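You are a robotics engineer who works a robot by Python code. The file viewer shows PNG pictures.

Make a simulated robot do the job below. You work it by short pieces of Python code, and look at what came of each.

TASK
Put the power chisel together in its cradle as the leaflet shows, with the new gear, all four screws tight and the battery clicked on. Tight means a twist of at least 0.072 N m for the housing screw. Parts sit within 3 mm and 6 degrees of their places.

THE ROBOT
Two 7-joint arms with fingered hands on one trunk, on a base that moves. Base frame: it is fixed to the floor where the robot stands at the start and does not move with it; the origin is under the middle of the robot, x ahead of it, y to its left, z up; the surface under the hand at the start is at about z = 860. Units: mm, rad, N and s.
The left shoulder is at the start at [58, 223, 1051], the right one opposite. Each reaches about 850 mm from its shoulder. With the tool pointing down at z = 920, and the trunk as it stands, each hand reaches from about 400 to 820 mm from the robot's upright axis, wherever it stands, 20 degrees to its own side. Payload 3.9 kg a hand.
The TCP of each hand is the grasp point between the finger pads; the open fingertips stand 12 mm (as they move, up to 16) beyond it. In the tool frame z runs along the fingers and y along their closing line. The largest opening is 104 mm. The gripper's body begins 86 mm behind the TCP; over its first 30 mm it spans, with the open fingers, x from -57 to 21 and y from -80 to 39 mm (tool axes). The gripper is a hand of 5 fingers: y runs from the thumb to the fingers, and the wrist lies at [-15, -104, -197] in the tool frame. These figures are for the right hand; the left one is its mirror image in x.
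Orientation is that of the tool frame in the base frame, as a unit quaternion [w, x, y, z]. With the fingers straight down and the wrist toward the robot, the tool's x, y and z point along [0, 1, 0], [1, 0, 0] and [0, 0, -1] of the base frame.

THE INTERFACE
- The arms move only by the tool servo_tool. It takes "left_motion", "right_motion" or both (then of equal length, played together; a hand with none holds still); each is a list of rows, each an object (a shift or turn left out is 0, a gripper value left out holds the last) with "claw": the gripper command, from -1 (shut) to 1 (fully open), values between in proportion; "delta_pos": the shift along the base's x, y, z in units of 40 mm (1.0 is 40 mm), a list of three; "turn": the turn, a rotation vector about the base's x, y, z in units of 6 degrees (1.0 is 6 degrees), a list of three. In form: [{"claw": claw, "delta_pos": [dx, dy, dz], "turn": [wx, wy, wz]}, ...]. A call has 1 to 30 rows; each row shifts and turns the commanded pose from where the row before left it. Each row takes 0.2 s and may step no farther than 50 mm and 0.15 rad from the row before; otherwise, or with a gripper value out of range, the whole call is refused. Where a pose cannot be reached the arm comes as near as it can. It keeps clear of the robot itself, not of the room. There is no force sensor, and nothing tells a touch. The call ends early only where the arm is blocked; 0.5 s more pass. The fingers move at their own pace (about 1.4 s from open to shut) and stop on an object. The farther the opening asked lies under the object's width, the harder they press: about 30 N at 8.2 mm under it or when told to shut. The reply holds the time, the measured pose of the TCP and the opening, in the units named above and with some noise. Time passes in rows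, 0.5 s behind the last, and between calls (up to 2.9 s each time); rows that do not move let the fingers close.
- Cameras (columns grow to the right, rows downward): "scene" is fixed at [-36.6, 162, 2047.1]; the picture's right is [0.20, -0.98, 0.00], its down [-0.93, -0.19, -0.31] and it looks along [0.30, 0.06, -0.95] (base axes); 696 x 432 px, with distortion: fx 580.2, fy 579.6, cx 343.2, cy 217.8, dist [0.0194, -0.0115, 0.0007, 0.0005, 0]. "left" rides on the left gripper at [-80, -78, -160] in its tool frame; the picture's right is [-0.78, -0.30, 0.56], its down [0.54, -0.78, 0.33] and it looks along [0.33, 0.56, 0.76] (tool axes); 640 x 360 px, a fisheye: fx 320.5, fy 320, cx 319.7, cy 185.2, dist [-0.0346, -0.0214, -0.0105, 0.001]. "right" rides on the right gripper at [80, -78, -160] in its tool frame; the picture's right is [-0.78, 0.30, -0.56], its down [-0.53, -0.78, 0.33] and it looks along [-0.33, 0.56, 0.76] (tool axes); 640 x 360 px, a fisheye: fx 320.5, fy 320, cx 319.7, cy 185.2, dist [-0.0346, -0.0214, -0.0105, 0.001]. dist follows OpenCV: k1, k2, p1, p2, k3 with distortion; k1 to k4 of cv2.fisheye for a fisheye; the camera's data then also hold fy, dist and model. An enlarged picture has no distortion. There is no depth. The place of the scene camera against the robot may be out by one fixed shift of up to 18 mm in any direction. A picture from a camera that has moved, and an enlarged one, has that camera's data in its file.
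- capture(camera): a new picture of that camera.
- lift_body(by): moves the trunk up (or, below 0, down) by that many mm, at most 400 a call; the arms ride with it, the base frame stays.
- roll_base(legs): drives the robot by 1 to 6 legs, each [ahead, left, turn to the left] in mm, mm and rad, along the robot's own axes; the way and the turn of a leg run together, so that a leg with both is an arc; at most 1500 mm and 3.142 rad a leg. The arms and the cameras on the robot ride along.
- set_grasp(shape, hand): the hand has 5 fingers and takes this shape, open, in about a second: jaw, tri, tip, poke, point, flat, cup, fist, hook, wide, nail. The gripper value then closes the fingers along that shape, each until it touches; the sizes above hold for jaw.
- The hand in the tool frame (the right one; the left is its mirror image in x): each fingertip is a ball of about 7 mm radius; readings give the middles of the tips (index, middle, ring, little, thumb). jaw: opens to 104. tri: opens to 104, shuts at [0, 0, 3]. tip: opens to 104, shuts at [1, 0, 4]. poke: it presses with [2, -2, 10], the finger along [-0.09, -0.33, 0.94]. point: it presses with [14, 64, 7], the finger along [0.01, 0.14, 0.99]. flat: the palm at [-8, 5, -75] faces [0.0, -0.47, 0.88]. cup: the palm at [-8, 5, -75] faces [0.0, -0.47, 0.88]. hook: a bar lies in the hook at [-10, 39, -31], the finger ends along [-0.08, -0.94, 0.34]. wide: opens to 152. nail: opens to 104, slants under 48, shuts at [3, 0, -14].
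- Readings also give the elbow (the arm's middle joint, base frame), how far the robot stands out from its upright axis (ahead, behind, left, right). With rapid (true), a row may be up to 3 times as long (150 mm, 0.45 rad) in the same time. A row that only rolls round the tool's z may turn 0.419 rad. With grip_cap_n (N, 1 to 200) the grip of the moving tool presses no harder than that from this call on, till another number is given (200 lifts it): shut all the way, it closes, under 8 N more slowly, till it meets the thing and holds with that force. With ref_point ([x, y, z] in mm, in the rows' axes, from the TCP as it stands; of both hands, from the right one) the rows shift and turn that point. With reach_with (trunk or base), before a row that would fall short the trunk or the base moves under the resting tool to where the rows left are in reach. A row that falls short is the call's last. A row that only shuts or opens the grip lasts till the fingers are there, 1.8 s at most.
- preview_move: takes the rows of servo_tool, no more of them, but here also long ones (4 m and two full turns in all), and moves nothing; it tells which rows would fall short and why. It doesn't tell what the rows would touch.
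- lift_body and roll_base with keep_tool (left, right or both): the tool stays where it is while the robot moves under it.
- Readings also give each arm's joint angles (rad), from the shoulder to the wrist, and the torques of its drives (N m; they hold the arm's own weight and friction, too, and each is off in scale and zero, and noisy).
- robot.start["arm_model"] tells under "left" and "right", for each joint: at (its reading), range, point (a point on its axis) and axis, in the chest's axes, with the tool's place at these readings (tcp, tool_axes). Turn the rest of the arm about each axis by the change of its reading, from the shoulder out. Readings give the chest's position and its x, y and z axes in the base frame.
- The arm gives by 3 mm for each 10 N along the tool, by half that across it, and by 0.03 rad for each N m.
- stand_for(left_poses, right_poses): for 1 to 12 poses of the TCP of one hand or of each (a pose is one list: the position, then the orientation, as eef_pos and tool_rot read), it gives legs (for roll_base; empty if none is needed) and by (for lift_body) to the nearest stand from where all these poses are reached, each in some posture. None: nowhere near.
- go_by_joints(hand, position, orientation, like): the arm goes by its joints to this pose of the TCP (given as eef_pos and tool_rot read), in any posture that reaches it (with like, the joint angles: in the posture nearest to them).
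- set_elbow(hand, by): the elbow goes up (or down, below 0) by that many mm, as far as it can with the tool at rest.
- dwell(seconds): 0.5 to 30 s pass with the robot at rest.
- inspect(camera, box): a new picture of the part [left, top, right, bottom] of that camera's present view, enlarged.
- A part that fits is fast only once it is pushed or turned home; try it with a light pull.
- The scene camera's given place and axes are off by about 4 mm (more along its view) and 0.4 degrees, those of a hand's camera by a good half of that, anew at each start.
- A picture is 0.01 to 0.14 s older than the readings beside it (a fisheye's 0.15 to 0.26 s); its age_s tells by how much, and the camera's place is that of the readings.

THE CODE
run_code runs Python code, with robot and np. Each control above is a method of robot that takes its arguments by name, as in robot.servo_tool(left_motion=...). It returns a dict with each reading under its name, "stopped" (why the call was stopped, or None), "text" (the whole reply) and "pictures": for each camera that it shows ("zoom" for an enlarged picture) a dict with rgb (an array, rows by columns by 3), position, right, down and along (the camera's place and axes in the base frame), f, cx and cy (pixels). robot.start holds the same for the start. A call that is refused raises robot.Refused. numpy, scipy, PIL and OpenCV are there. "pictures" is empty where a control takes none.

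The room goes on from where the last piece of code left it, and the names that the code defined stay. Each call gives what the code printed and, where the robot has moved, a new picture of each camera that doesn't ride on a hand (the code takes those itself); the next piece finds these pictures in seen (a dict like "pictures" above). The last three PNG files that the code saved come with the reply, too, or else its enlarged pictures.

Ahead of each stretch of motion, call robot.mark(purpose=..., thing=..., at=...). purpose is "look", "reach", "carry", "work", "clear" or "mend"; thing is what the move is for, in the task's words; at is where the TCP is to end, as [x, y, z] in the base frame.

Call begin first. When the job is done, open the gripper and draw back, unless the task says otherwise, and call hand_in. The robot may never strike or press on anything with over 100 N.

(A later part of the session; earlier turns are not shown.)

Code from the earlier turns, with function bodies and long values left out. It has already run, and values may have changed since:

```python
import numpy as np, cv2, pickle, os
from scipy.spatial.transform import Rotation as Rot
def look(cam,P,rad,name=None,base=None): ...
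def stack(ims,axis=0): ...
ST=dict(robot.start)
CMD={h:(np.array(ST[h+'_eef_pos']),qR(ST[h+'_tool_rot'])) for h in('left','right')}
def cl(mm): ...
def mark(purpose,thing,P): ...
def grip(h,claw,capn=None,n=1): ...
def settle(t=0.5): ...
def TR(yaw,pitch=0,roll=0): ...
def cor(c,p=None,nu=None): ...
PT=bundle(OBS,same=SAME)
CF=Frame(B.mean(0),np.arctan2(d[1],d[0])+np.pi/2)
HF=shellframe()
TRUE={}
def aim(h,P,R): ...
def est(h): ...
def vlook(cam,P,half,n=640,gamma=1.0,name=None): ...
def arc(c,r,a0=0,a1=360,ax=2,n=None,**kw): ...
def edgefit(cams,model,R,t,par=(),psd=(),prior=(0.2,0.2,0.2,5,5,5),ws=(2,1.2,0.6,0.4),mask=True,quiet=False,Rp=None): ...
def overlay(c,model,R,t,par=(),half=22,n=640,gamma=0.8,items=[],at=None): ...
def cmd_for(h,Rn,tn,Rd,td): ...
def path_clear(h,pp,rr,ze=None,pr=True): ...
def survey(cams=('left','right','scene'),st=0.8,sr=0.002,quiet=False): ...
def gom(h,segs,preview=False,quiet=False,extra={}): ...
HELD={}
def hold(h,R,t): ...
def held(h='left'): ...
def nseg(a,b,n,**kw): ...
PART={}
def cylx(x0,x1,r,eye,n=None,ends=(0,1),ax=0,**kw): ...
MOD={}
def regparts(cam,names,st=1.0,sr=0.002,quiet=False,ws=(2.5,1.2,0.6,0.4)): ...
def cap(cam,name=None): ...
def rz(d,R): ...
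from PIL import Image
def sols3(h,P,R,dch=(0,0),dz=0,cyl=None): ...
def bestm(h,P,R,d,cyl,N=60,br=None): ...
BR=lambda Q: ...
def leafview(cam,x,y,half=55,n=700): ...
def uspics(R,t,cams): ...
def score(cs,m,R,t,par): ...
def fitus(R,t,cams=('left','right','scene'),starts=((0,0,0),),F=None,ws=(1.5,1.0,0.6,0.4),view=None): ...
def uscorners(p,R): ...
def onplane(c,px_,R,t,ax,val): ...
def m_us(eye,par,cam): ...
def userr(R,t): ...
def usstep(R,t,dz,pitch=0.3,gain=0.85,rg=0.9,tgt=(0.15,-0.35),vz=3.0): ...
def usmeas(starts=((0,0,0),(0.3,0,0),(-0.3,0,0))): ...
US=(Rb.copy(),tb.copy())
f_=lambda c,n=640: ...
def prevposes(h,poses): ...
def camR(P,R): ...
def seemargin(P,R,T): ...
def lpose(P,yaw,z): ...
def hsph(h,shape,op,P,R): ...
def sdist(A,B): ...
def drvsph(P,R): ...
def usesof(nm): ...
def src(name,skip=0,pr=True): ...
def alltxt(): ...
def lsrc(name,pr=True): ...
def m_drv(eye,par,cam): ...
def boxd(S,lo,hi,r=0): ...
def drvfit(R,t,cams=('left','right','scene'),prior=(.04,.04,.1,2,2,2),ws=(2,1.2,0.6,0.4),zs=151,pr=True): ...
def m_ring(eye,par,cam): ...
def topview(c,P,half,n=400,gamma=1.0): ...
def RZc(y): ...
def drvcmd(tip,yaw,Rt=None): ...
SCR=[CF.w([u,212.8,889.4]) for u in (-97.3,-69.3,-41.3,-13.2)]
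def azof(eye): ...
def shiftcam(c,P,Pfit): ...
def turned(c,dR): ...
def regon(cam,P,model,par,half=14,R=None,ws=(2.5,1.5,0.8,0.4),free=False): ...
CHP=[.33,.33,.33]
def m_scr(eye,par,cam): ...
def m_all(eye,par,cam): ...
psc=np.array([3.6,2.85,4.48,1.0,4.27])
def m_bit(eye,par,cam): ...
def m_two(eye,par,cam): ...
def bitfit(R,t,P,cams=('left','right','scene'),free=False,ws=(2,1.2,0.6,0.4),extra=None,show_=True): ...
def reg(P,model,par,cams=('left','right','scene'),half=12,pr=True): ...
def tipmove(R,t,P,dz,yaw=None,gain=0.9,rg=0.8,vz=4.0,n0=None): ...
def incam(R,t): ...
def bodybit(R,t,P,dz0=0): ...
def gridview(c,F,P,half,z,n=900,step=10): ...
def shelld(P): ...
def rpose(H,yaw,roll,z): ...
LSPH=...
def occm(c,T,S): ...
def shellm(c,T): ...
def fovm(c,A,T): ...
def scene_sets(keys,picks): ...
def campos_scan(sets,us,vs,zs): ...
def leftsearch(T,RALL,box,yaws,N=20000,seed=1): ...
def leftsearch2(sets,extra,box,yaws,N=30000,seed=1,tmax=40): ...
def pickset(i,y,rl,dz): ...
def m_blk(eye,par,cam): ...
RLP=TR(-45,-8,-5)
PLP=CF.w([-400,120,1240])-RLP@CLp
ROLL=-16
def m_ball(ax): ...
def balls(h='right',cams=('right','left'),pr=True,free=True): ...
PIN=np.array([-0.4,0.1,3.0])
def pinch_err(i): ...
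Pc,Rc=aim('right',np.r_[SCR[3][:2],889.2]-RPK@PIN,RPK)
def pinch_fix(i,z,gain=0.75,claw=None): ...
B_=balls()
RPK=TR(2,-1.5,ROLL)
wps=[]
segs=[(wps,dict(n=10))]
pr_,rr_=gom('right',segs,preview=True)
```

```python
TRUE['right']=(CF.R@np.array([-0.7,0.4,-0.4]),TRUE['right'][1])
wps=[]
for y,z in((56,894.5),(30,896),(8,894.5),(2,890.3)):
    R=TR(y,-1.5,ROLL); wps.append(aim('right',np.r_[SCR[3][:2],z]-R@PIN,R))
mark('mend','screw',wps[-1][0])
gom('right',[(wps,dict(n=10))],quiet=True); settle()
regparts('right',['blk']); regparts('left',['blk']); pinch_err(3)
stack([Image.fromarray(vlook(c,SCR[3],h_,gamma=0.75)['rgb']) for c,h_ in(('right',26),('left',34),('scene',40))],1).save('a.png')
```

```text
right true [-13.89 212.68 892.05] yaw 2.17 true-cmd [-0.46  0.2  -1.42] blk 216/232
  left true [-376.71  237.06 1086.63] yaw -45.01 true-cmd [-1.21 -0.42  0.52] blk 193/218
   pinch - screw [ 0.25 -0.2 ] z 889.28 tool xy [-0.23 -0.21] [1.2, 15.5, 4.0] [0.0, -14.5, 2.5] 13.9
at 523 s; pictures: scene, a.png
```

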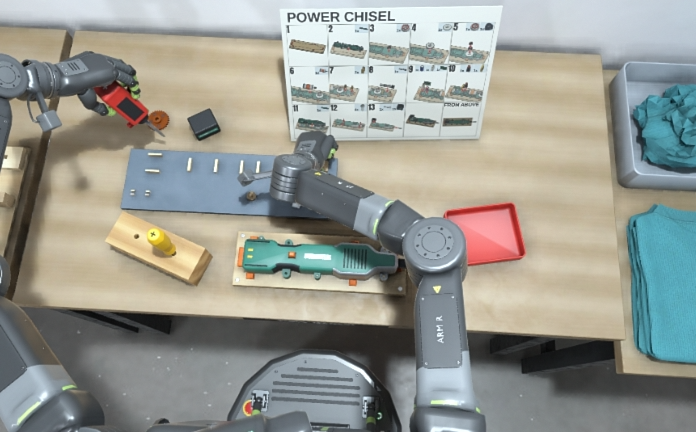

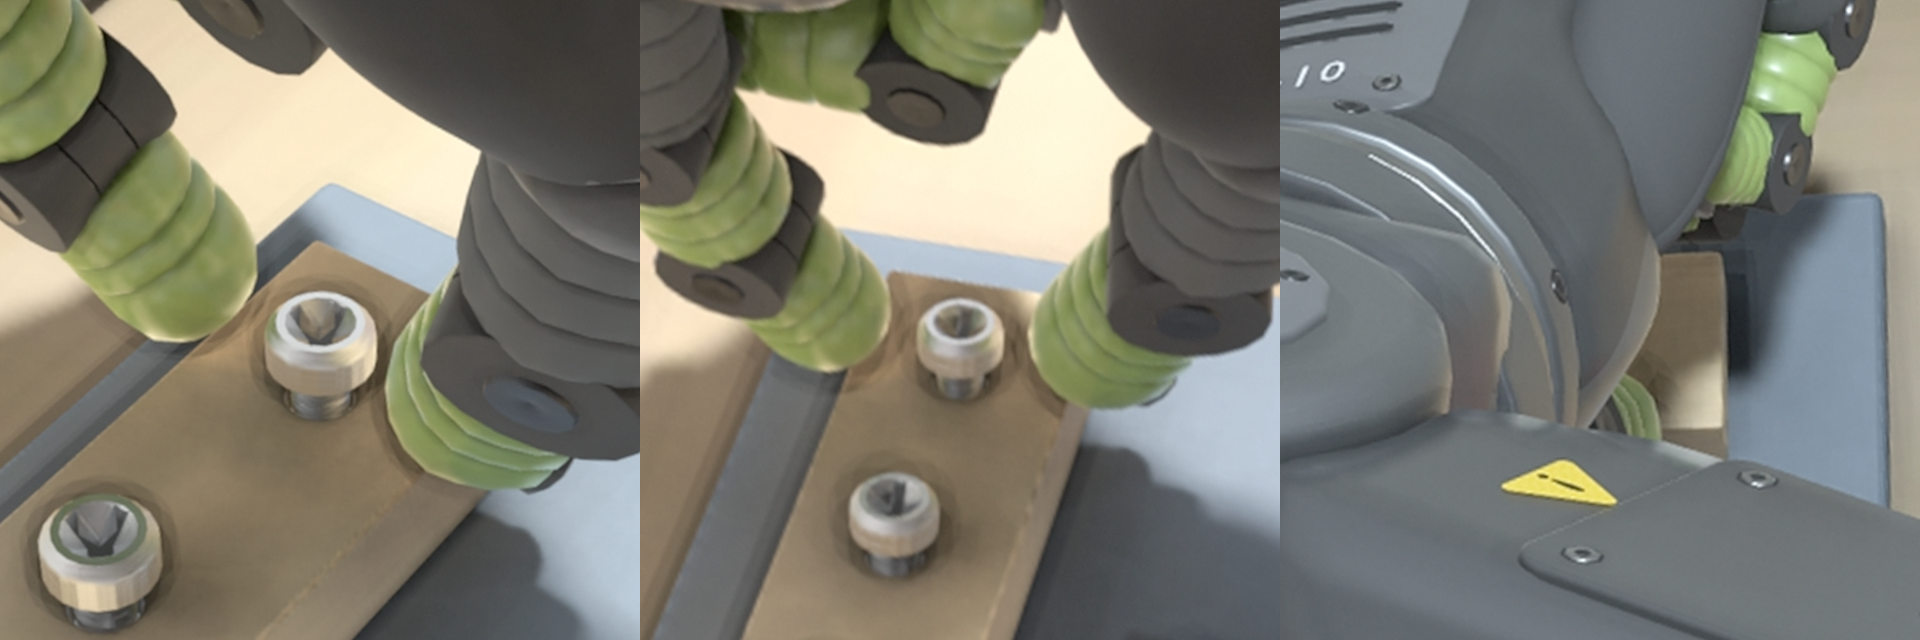

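```python
PIN=np.array([0.2,0.2,3.0])
pinch_fix(3,888.0,gain=0.5); regparts('left',['blk'],quiet=True); B_=balls(); print(CF.l((B_[0]+B_[1])/2)-CF.l(SCR[3]))
```

```text
pinch - screw [0.76 0.51] z 888.72 tool xy [-0.74  0.48] [1.2, 15.5, 4.0] [0.0, -14.5, 2.5] 13.9
   ball [-12.18 228.52 888.4 ] r 6.68 tool [-0.15 15.09  3.85] read [ 1.2 15.5  4. ]
   ball [-10.81 197.15 890.32] r 8.47 tool [ -1.07 -16.25   1.24] read [  0.  -14.5   2.5]
[ 1.44 -0.27 -0.04]
at 524 s; pictures: scene, a.png
```

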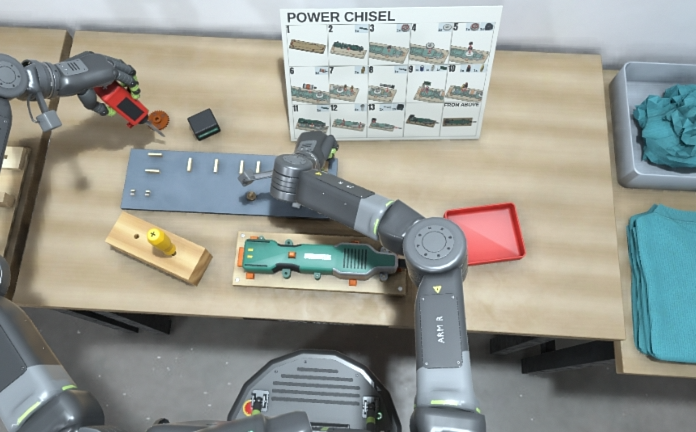

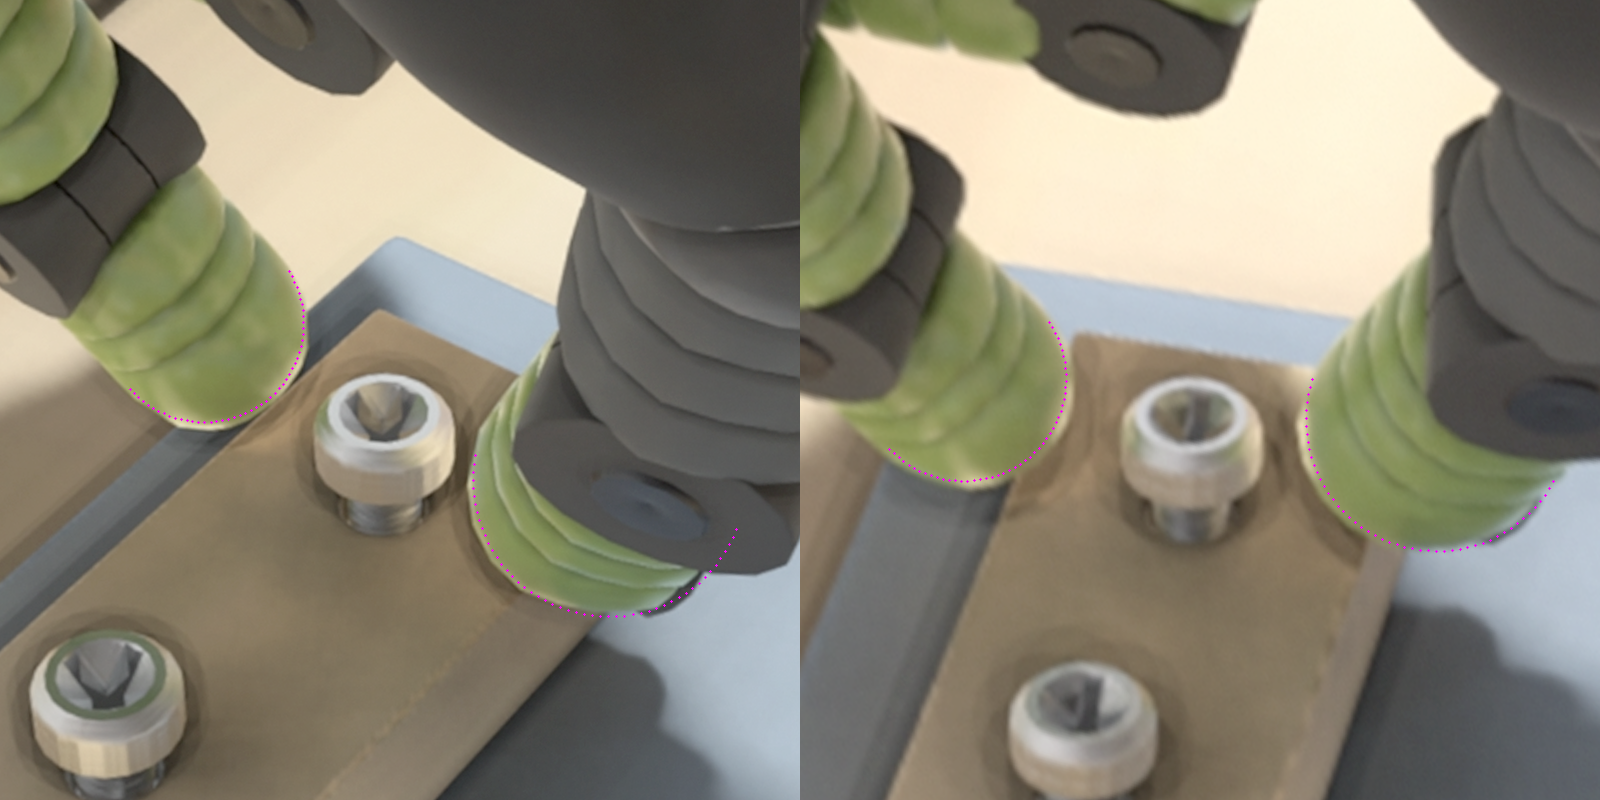

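```python
PIN=np.array([-0.3,0.1,3.0])
pinch_fix(3,888.0,gain=0.75)
```

```text
pinch - screw [-0.01  0.48] z 887.55 tool xy [-0.    0.48] [1.2, 15.5, 4.0] [0.0, -14.5, 2.5] 14.0
at 525 s; pictures: scene, 5156_zoom.png
```

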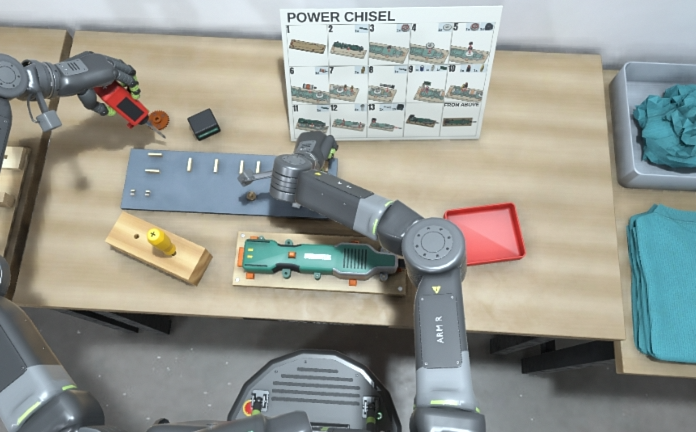

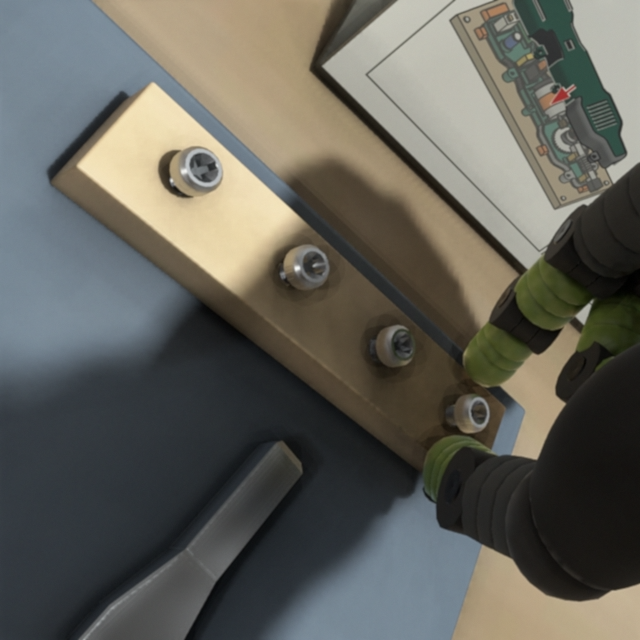

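```python
grip('right',cl(4.5),40); settle()
regparts('right',['blk']); regparts('left',['blk'],quiet=True); pinch_err(3)
stack([Image.fromarray(vlook(c,SCR[3]-[0,0,3],h_,n=800,gamma=0.75)['rgb']) for c,h_ in(('right',18),('left',20))],1).save('a.png')
```

```text
right t 525.3 uvz [-15.38 213.74 892.  ] yaw 2.33 err [-1.17  1.51  0.5 ] [-0.02 -0.12  0.15] open 5.6 tip stopped None
   q [ 1.35  0.05 -1.78  1.09  0.7  -1.23  1.21] tau [16.32 -0.44  5.28 -0.06 -0.64  0.02  0.11] elbow [ 193.  -53. 1175.]
   tips [[0.9, 9.8, 4.3], [-9.1, -3.2, -48.8], [-25.1, -6.9, -55.8], [-35.8, -7.8, -63.4], [0.3, -11.2, 3.2]]
  right true [-14.   213.63 890.72] yaw 2.20 true-cmd [ 0.2   1.4  -0.78] blk 197/215
   pinch - screw [0.04 0.75] z 887.92 tool xy [-0.06  0.75] [0.9, 9.8, 4.3] [0.3, -11.2, 3.2] 6.8
at 526 s; pictures: scene, a.png
```

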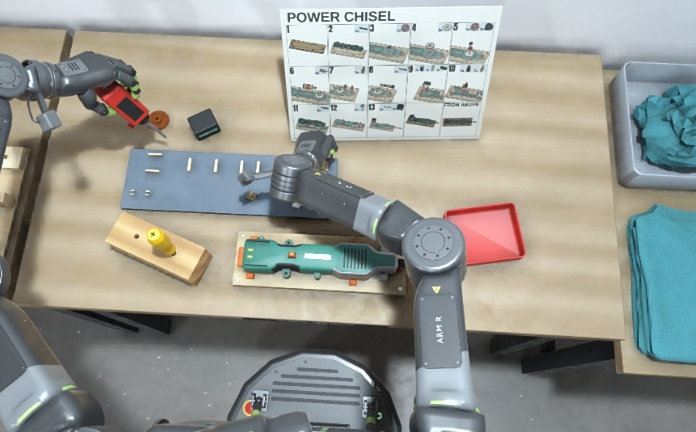

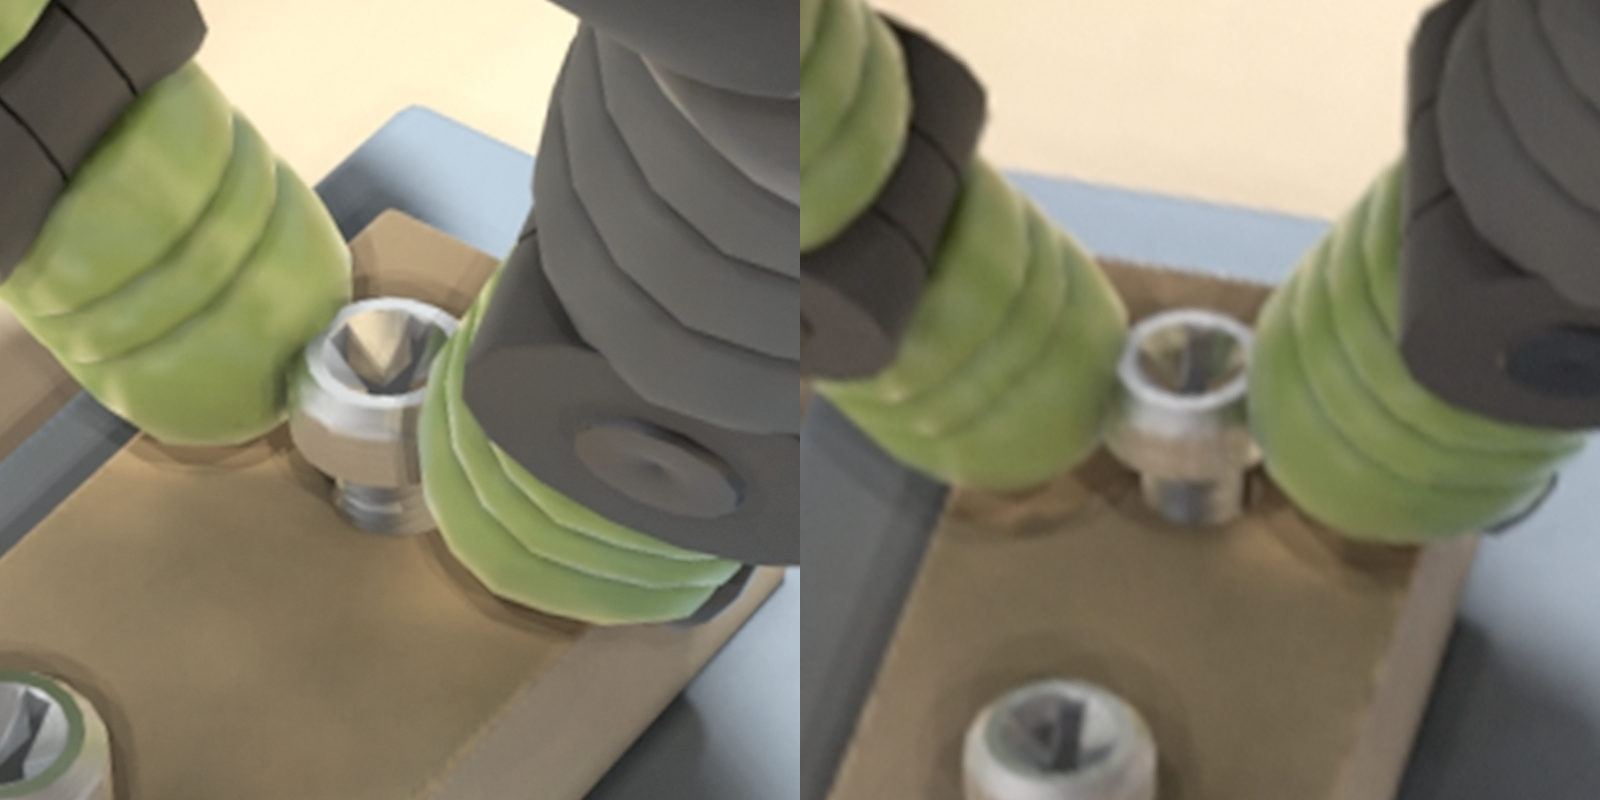

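```python
mark('carry','screw',CMD['right'][0]+[0,0,25])
Pq,Rq=CMD['right']
gom('right',[([(Pq+CF.R@[0,0.1,7.5],Rq)],dict(n=3))],quiet=True); settle()
regparts('right',['blk']); regparts('left',['blk'],quiet=True); pinch_err(3)
stack([Image.fromarray(vlook(c,SCR[3],h_,n=800,gamma=0.75)['rgb']) for c,h_ in(('right',18),('left',20))],1).save('a.png')
```

```text
right true [-13.35 213.16 897.53] yaw 2.23 true-cmd [ 0.85  0.83 -1.48] blk 206/219
   pinch - screw [0.7  0.28] z 894.73 tool xy [-0.68  0.26] [2.0, 9.0, 4.4] [-0.6, -10.2, 2.3] 7.7
at 527 s; pictures: scene, a.png
```

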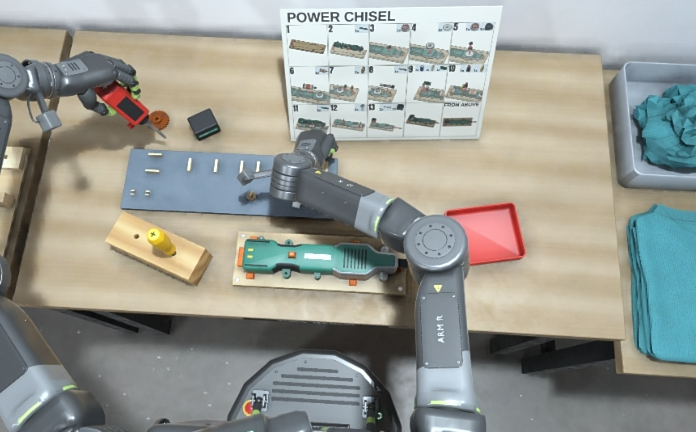

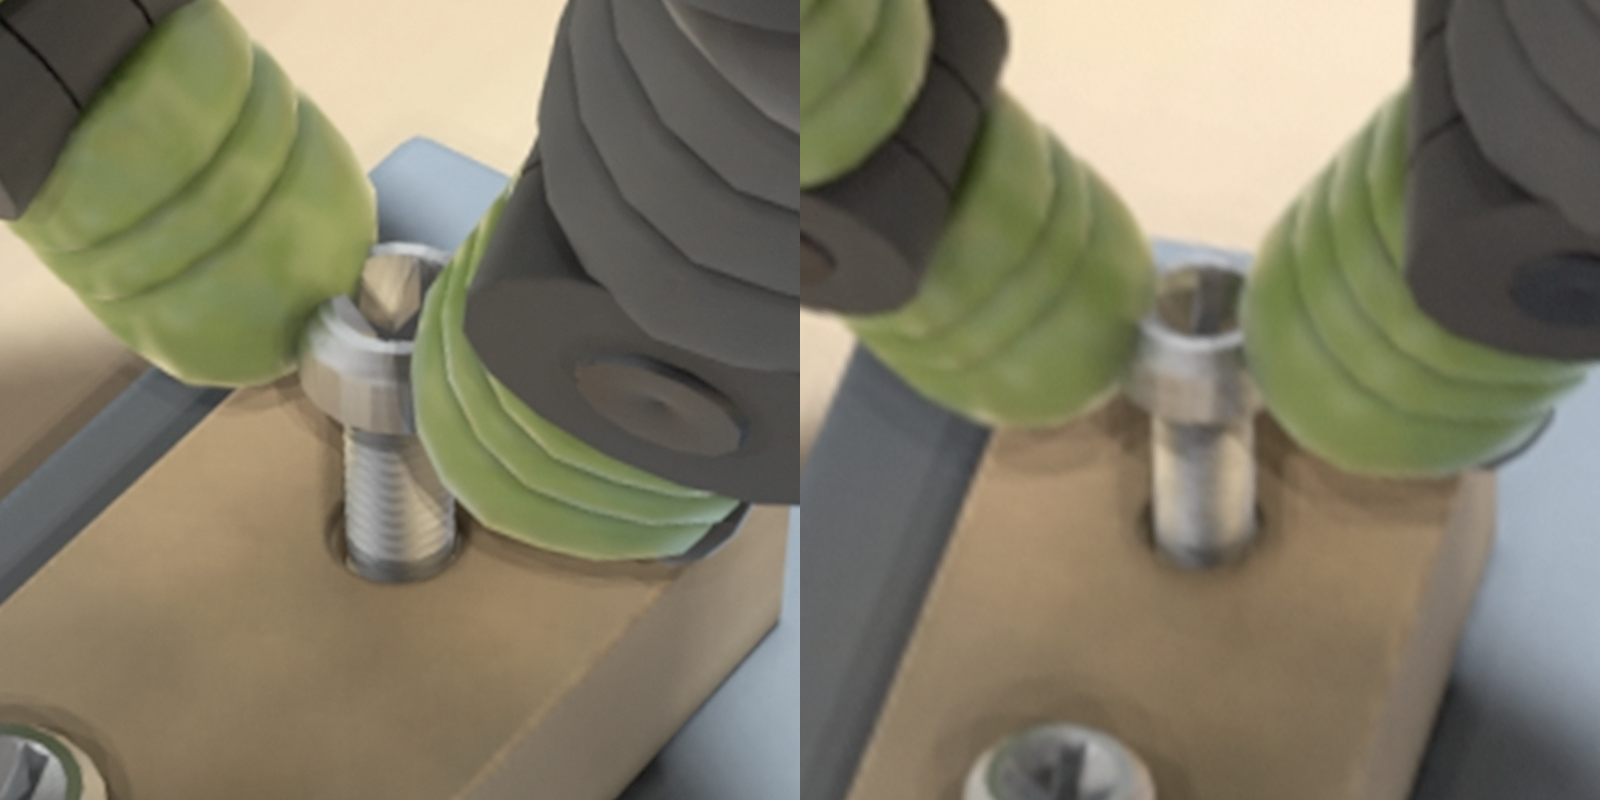

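```python
SL=[19.7]; SV={}
def m_held(eye,par,cam):
    ro,ri,rh,z1,z2=psc; rs=par[0]; a_=azof(eye); L=min(SL[0],SV.get('depth',99)); steep=np.degrees(np.arctan2(np.hypot(*eye[:2]),eye[2])); hid=z2+1+3.5/np.tan(np.radians(max(steep,8)))
    E=[arc([0,0,0],ri,n=30,ch=CHP,wt=0.6,w=0.8),arc([0,0,0],ro,a_+110,a_+250,n=16,wt=0.6,w=0.8),arc([0,0,-z2],rh,a_-75,a_+75,n=26),arc([0,0,-z1],rh,a_-70,a_+70,n=16,wt=0.4,w=0.5)]+cylx(-z2-0.6,-z1+0.6,rh,eye,ax=2,ends=(),n=8)
    if L-hid>2: E+=cylx(-L+par[1]-0.5,-hid+0.9,rs,eye,ax=2,ends=(),n=24)
    if L>=SL[0]: E+=[arc([0,0,-L+par[2]],par[3],a_-70,a_+70,n=20)]
    return E
PH=np.array([2.45,1.0,0.0,2.0])
def ballocc(model,R,t,h='right',pad=0.4):
    pe_,Re_=est(h); B=[]
    for c0,ax,r in(([-0.2,6.9+GAP[0]/2,4.0],[0,0.42,-0.9],7.0),([-0.1,-7.8-GAP[0]/2,2.4],[0,-0.22,-0.97],7.9)):
        for s_,dr in((0,0),(3,0.1),(6,0.2),(10,0.4),(15,1.0),(21,2.0)): B.append(np.r_[R.T@(pe_+Re_@(np.array(c0)+s_*np.array(ax))-t),r+dr])
    B=np.array(B); memo={}
    def m(eye,par,cam):
        E=model(eye,par,cam); key=tuple(np.round(eye,3))
        if key not in memo: memo[key]=[occm(eye,e['P'],B)>pad for e in E]
        return [{k:(v[ok] if k in('P','T','N') else v) for k,v in e.items()} for e,ok in zip(E,memo[key]) if len(ok)==len(e['P']) and ok.sum()>1]
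    return m
GAP=[5.0]
def scrfit(R,t,cams=('right','left'),prior=(.1,.1,1e-3,1.2,1.2,1.2),ws=(1.5,1.0,0.6,0.4),psd=(.01,.01,.01,.01),half=16,items=None,quiet=True):
    C=t+R@[0,0,-9]; cs=[cor(look(c,C,half*1.15)) for c in cams]; m=ballocc(m_held,R,t)
    Ra,ta,pa=edgefit(cs,m,R,t,PH,psd=list(psd),prior=prior,ws=ws,quiet=quiet); pe_,Re_=est('right')
    print('   head',CF.l(ta),'lean (tip toward u,v) deg',np.degrees(-(CF.R.T@Ra[:,2])[:2]),'| in tool',Re_.T@(ta-pe_),np.degrees(-Re_.T@Ra[:,2])[:2],'score %.0f'%score(cs,m,Ra,ta,pa))
    stack([overlay(c,m,Ra,ta,pa,half=half,n=min(800,1900//len(cs)),at=C,gamma=0.75) for c in cs],1).save('a.png'); return Ra,ta
SV['depth']=14.5
Rs_,ts_=scrfit(CF.R.copy(),SCR[3]+[0,0,6],psd=(.2,.01,.01,.01),quiet=False)
```

```text
fit [-13.07 212.98 896.04] ypr [-0.01  1.33 -0.98] par [2.51 1.   0.   2.  ] sd [0.81 1.41 0.06] [0.26 0.15 0.27 0.03 0.01 0.01 0.01] inliers ['48/60', '75/97']
   head [-13.07 212.98 896.04] lean (tip toward u,v) deg [-1.33 -0.97] | in tool [ 0.15 -0.23  1.5 ] [17.22 -2.53] score 115
at 527 s; pictures: a.png
```

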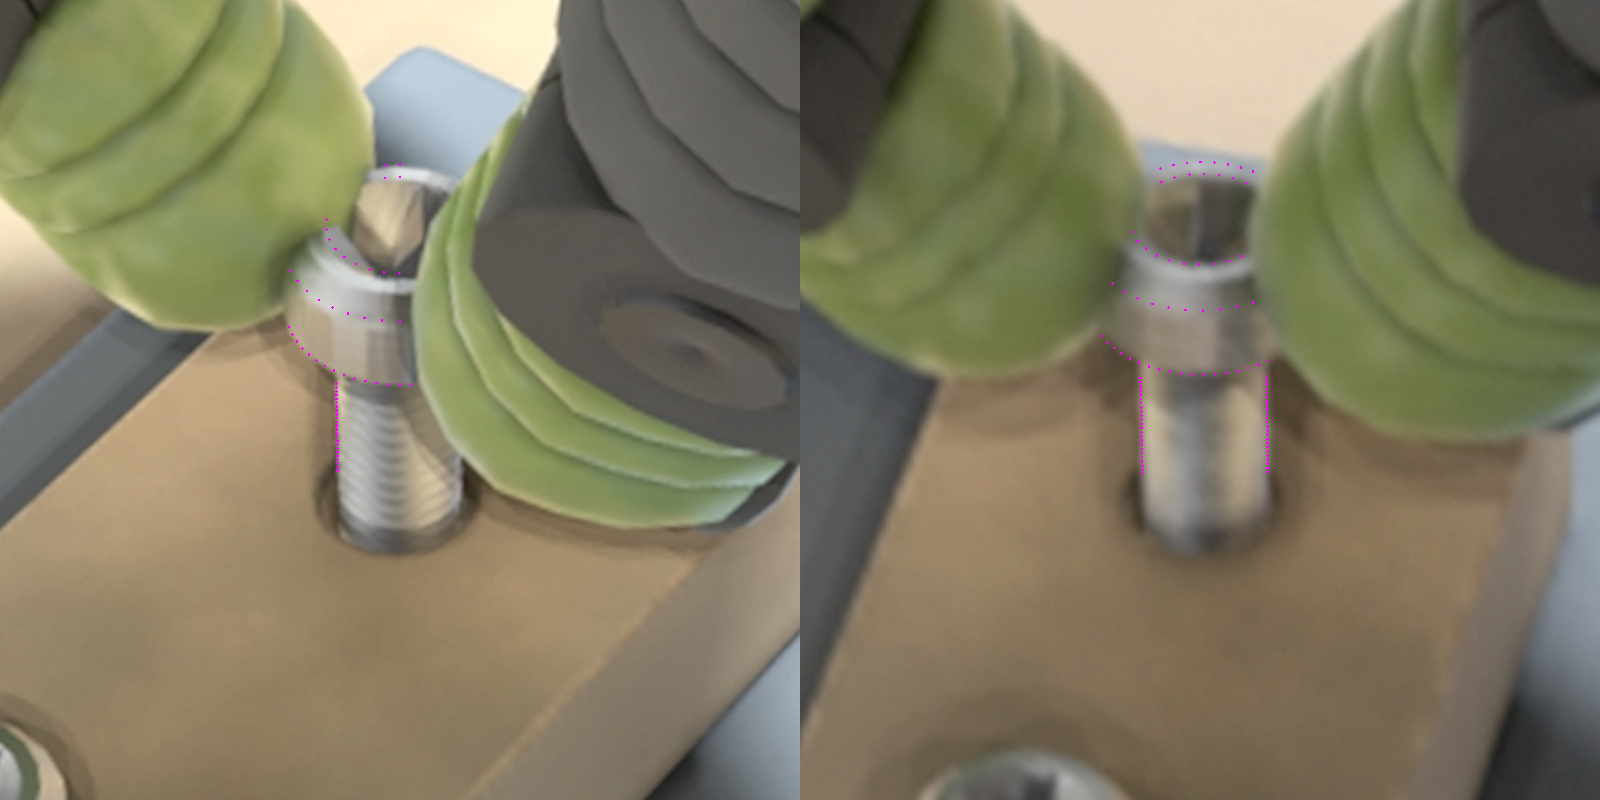

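```python
hold('right',Rs_,ts_); Pq,Rq=CMD['right']; PH[0]=2.5
gom('right',[([(Pq+CF.R@[-0.2,0,13],Rq)],dict(n=4))],quiet=True); settle()
regparts('right',['blk']); regparts('left',['blk'],quiet=True); pinch_err(3)
SV['depth']=17; Rs_,ts_=scrfit(*held('right'))
```

```text
right true [-14.69 213.06 911.18] yaw 2.23 true-cmd [-0.28  0.73 -0.82] blk 231/240
   pinch - screw [-0.64  0.18] z 908.38 tool xy [0.61 0.21] [2.0, 9.0, 4.4] [-0.6, -10.2, 2.3] 7.7
   head [-14.4  212.96 909.53] lean (tip toward u,v) deg [ 0.08 -0.28] | in tool [ 0.18 -0.16  1.65] [15.83 -1.88] score 111
at 529 s; pictures: scene, a.png
```

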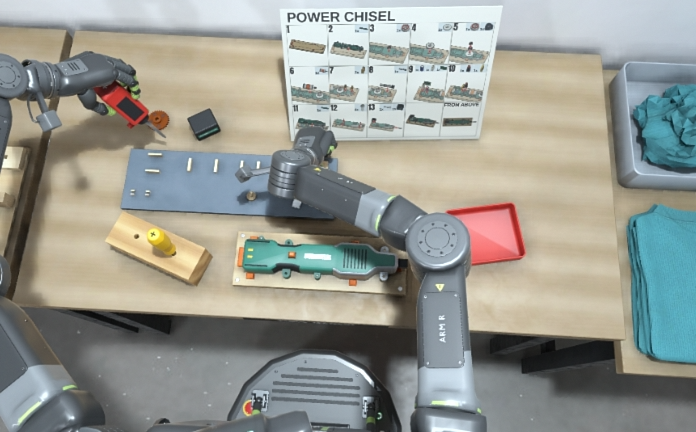

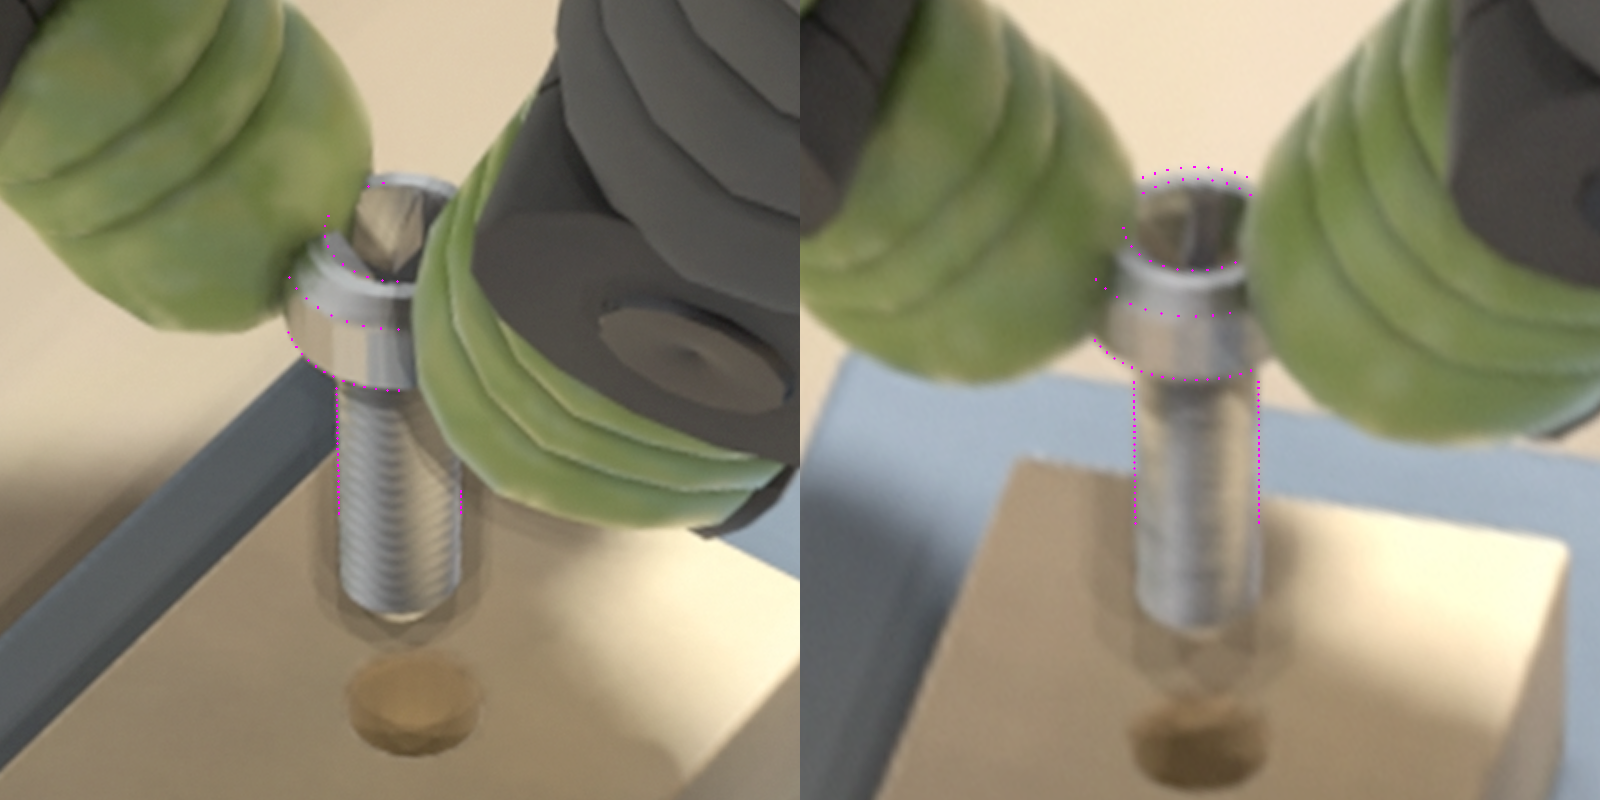

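```python
SV['depth']=99; SL[0]=20.3; PH[:]=[2.5,1.3,1.3,2.5]
Rs_,ts_=scrfit(Rs_,ts_,psd=(.01,.01,1,.01),quiet=False); hold('right',Rs_,ts_)
USH={k:US[1]+US[0]@np.array(p) for k,p in(('hn',[0,-32.07,8.46]),('hf',[0,32.07,8.46]),('nn',[197.38,-27.58,8.46]),('nf',[197.38,27.58,8.46]))}
def m_hole(eye,par,cam): return [arc([0,0,0],par[0],n=48,ch=CHP)]
for k in USH:
    c=cor(look('scene',USH[k],14)); R1,t1,p1=edgefit([c],m_hole,CF.R,USH[k],[2.8],psd=[.1],prior=(1e-4,1e-4,1e-4,1,1,.001),ws=(1.0,0.6,0.4),mask=False,quiet=True); print(k,HF.l(USH[k]),HF.l(t1),p1,score([c],m_hole,R1,t1,p1))
```

```text
fit [-14.39 212.98 909.53] ypr [ 0.    0.18 -0.55] par [2.5  1.3  1.25 2.5 ] sd [0.54 1.01 0.06] [0.25 0.13 0.26 0.01 0.01 0.32 0.01] inliers ['80/88', '91/118']
   head [-14.39 212.98 909.53] lean (tip toward u,v) deg [-0.18 -0.55] | in tool [ 0.18 -0.13  1.66] [16.09 -2.15] score 157
hn [  0.02 -32.52 900.18] [  0.05 -32.6  900.18] [2.89] 19
hf [ -0.13  31.62 900.11] [ -0.07  31.54 900.11] [2.88] 16
nn [197.39 -27.57 900.  ] [197.43 -27.56 900.  ] [2.89] 43.378871859210456
nf [197.26  27.59 899.94] [197.34  27.6  899.94] [2.85] 42.02837921845716
at 529 s; pictures: a.png
```

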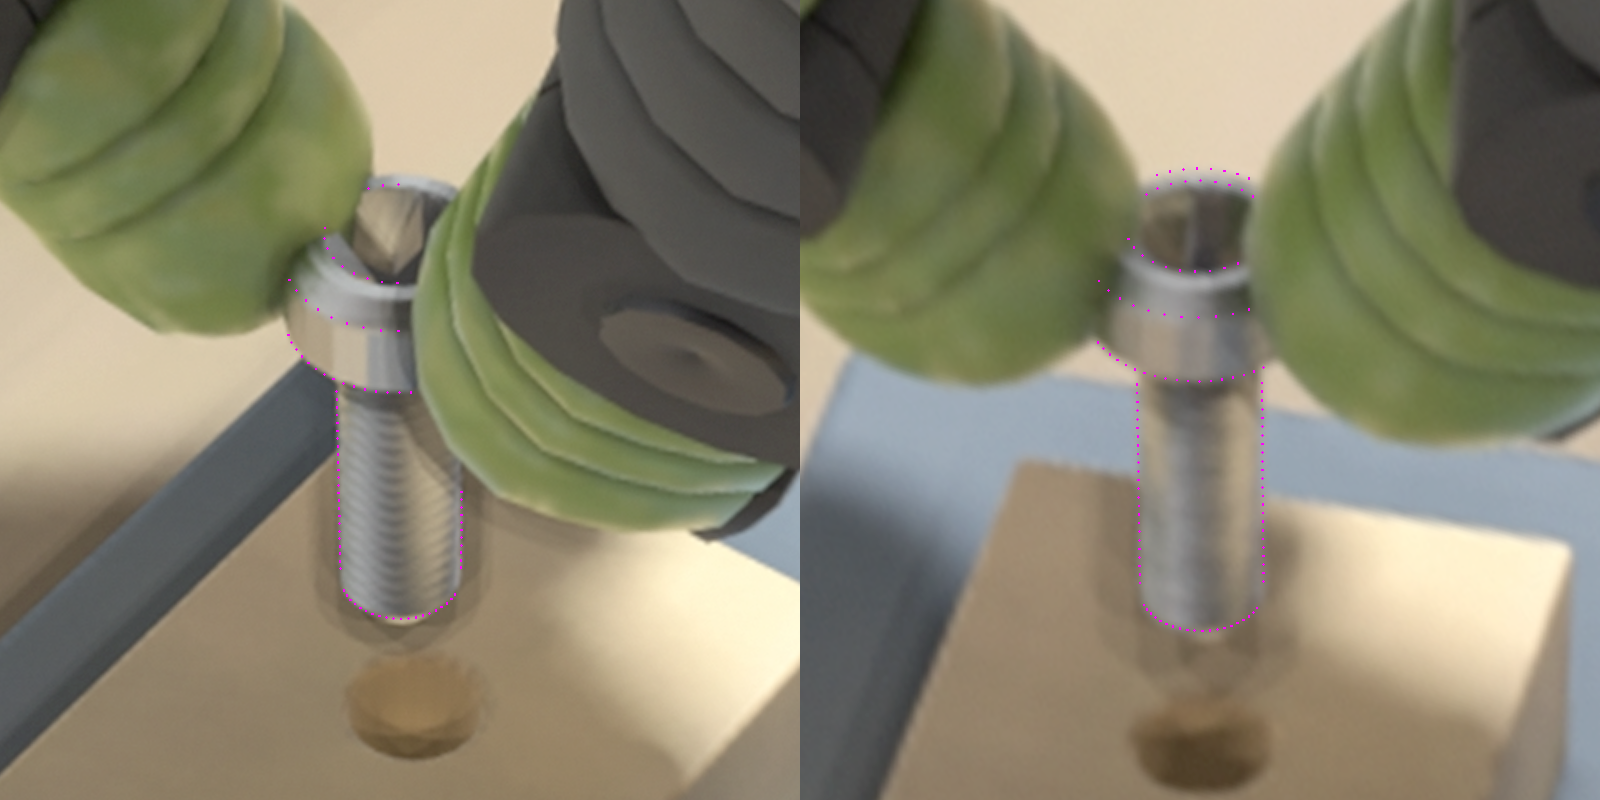

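```python
def handyaw(R): y=CF.R.T@R[:,1]; return np.degrees(np.arctan2(-y[0],y[1]))
def upright(R): 
    ax=np.cross(R[:,2],[0,0,1]); return Rot.from_rotvec(ax).as_matrix()@R
def scrcmd(head,yaw,up=1.0):
    Rn,tn=held('right'); Ru=Rot.from_rotvec(up*np.cross(Rn[:,2],[0,0,1])).as_matrix()@Rn
    return cmd_for('right',Rn,tn,rz(yaw-handyaw(est('right')[1]),Ru),np.asarray(head,float))
def checkpath(pp,rr,op=6):
    d=[]
    for p,r in zip(pp,rr):
        S=hsph('right','tip',op,p,r); S=np.r_[S,[np.r_[p+r@(HELD['right'][1]+HELD['right'][0]@[0,0,-18]),2.5]]]; d.append((shelld(S[:,:3])-S[:,3]).min())
    print('shell',np.round(d,0))
segs=[([scrcmd(CF.w([-20,185,940]),10),scrcmd(CF.w([-42,90,970]),42),scrcmd(CF.w([-62,-12,970]),78),scrcmd(USH['hn']+CF.R@[0,-2,46],88),scrcmd(USH['hn']+CF.R@[0,-0.8,25.5],90)],dict(vmax=24))]
pr_,rr_=gom('right',segs,preview=True); path_clear('right',pr_,rr_); checkpath(pr_,rr_)
```

```text
16 rows: every row is in reach
clr [ 47.  58.  79. 100. 122. 143. 165. 183. 200. 185. 172. 162. 154. 149. 148. 147. 147.] 
margin [0.46 0.49 0.54 0.59 0.64 0.68 0.72 0.67 0.6  0.55 0.49 0.45 0.42 0.39 0.4  0.43 0.45] 
elbow z [1187. 1193. 1205. 1213. 1220. 1226. 1231. 1234. 1236. 1238. 1241. 1244. 1249. 1253. 1246. 1239. 1235.] 
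q end [ 1.55  0.45 -2.01  2.07  0.77 -0.58  0.39]
shell [132. 132. 135. 128. 113.  98.  83.  68.  54.  41.  30.  19.  17.  20.  14.   9.   4.]
at 529 s; pictures: scene
```

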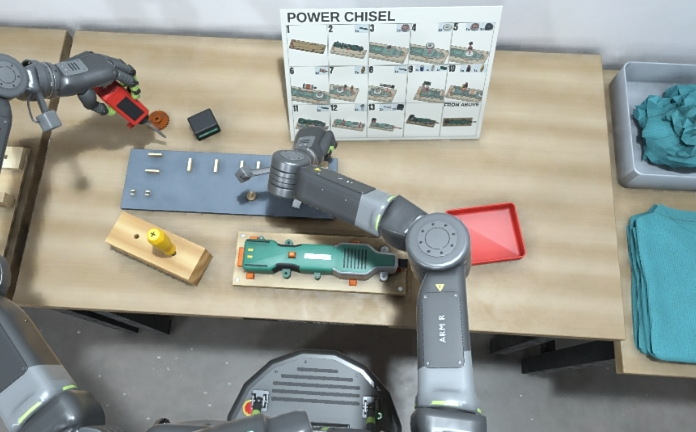

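```python
segs=[([scrcmd(CF.w([-20,185,940]),10),scrcmd(CF.w([-42,90,970]),42),scrcmd(CF.w([-62,-12,970]),78),scrcmd(USH['hn']+CF.R@[0,-2,48],88),scrcmd(USH['hn']+CF.R@[0,-0.8,28.5],90)],dict(vmax=24))]
mark('carry','screw',segs[0][0][-1][0])
gom('right',segs,quiet=True); settle(); survey()
print(ST['right_fingertips'],ST['right_elbow'])
c=cap('right'); stack([f_(c,540),Image.fromarray(vlook('right',USH['hn']+[0,0,10],26,gamma=0.75,n=540)['rgb'])],1).save('a.png')
stack([Image.fromarray(vlook(c,USH['hn']+[0,0,10],36,gamma=0.75)['rgb']) for c in('left','scene')],1).save('b.png')
```

```text
left true [-376.46  236.57 1086.23] yaw -44.99 true-cmd [-0.95 -0.91  0.12] boltBL 0.00
  right true [-66.38 -34.13 931.03] yaw 89.95 true-cmd [-0.44  0.55 -0.13] 
  shell [-66.14  -0.34] -0.040 deg 
[[1.1, 9.4, 4.1], [-7.5, -3.9, -52.9], [-25.7, -4.7, -61.6], [-36.1, -7.3, -65.7], [1.3, -10.3, 2.8]] [197.8, -57.3, 1237.7]
at 533 s; pictures: scene, a.png, b.png
```

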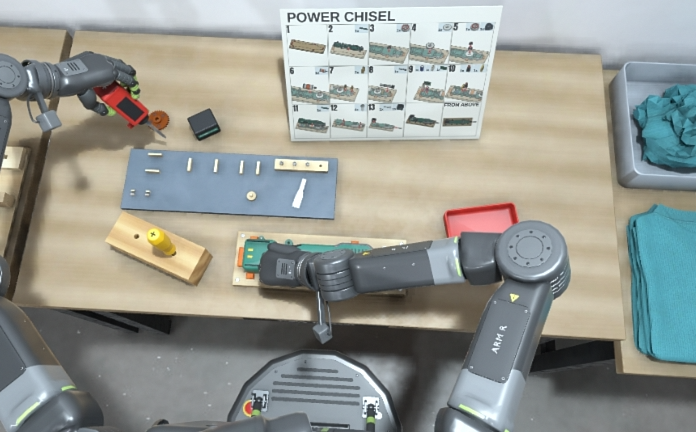

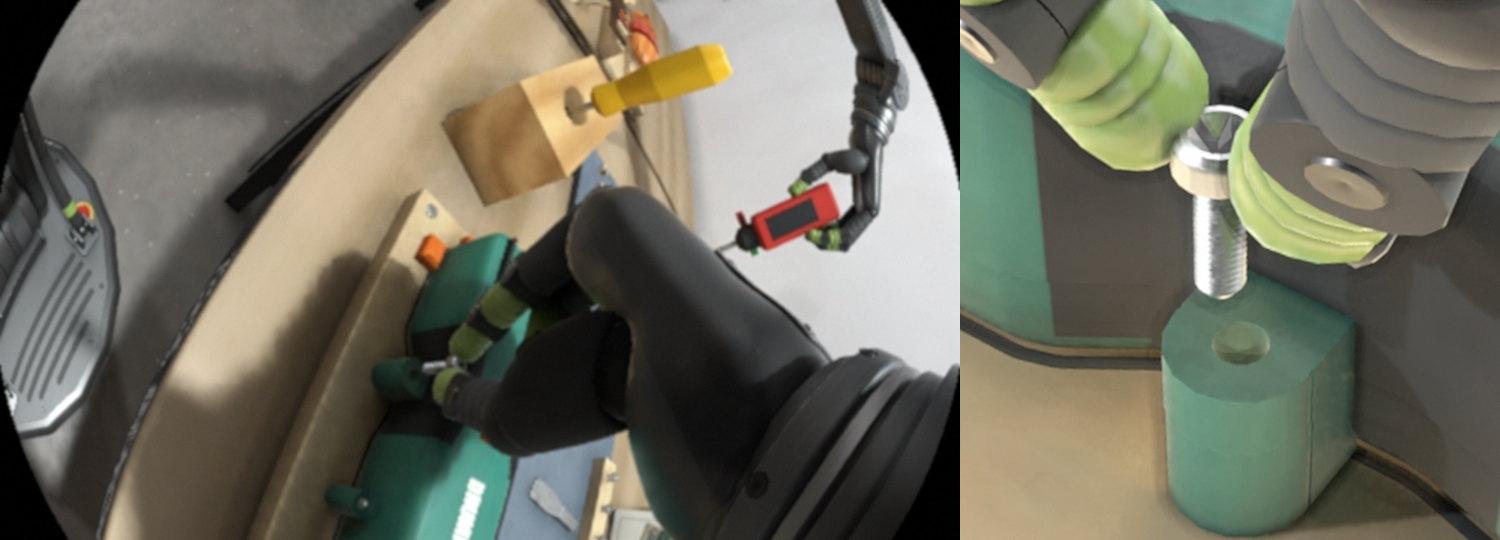

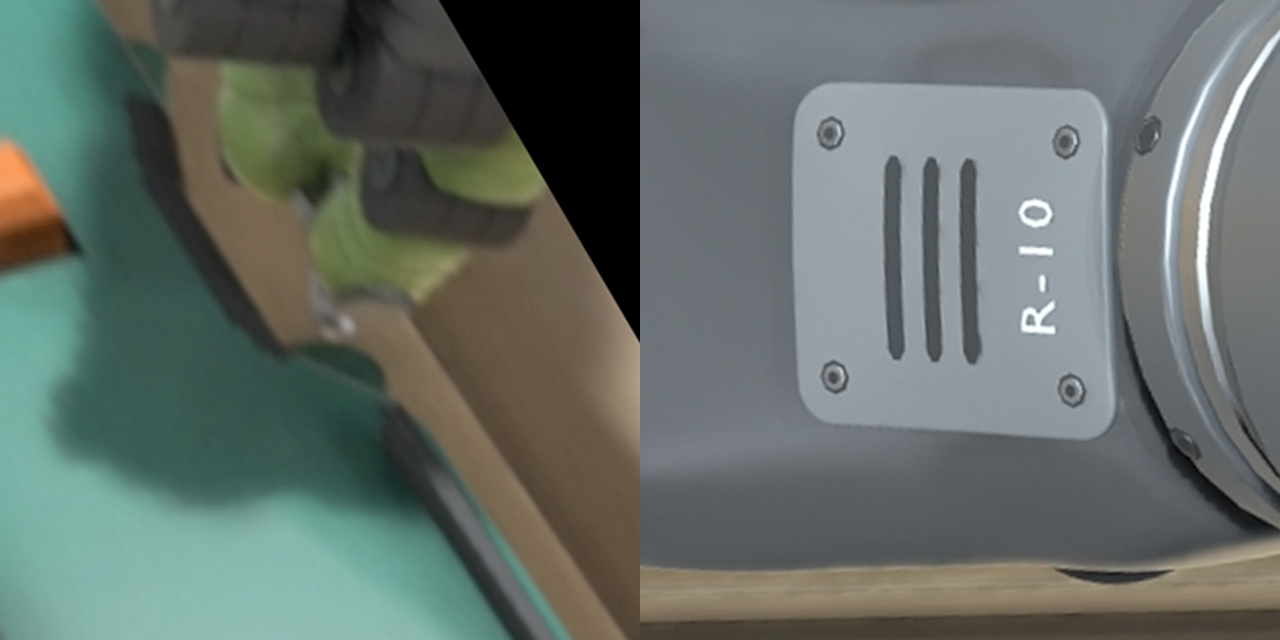

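```python
def mk_lug(sg,wall,ro=8.0):
    def m(eye,par,cam):
        E=[arc([0,0,0],2.83,n=60,wt=2.0),arc([0,0,0],ro-0.12,0 if sg>0 else 180,180 if sg>0 else 360,n=40,wt=0.4)]
        return E+[nseg([x,0,0],[x,-sg*wall,0],12) for x in(-ro,ro)]
    return m
for k,sg,wl in(('hn',-1,9),('hf',1,9),('nn',-1,9),('nf',1,9)): PART['L'+k]=(US[0],USH[k],[0]); MOD['L'+k]=mk_lug(sg,wl)
def m_dl(eye,par,cam): return [arc([0,0,0],2.8,azof(eye)-100,azof(eye)+100,n=30)]
PART['Ldn']=(US[0],US[1]+US[0]@[63.1,-33.2,8.46],[0]); MOD['Ldn']=m_dl
PART['Ldf']=(US[0],US[1]+US[0]@[-57,38.05,8.46],[0]); MOD['Ldf']=m_dl
def m_bolt(eye,par,cam): return [arc([0,0,0],4.0,azof(eye)+75,azof(eye)+285,n=50,wt=1.5,ch=[-.4,0,.6][::-1] if False else [0.5,0,-0.7])]
for k in('boltBL','boltFL','boltBR','boltFR'): PART[k]=(CF.R,PT[k],[0]); MOD[k]=m_bolt; print(k,CF.l(PT[k]))
def showreg(cam,names,n=380):
    ims=[]
    for k in names:
        R,t,p=PART[k]; h_=12 if k!='blk' else 62; ims.append(overlay(cor(look(cam,t,h_*1.2)),MOD[k],R,t,p,half=h_,n=n,gamma=0.7))
    stack(ims,1).save('b.png')
NM=['Lhn','Ldn','boltFL','blk']
regparts('right',NM); showreg('right',NM,470)
def tiperr(R,t,k):
    e=CF.R.T@(t+R@[0,0,-20.3]-USH[k]); print('   end - hole',e); return e
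Rs_,ts_=scrfit(*held('right'),cams=('right',),prior=(.1,.1,1e-3,.5,.5,.5)); tiperr(Rs_,ts_,'hn')
```

```text
boltBL [-166.79   47.12  879.25]
boltFL [-166.82  -47.12  879.24]
boltBR [166.84  47.13 879.24]
boltFR [166.76 -47.13 879.26]
  right true [-66.88 -35.18 932.05] yaw 89.79 true-cmd [-0.94 -0.49  0.89] Lhn 53/63 Ldn 15/26 boltFL 42/50 blk 186/196
   head [-66.83 -35.17 930.12] lean (tip toward u,v) deg [ 0.06 -0.38] | in tool [ 0.53 -0.13  1.84] [16.32 -2.32] score 76
   end - hole [-0.66 -2.45  9.64]
at 533 s; pictures: b.png, a.png
```

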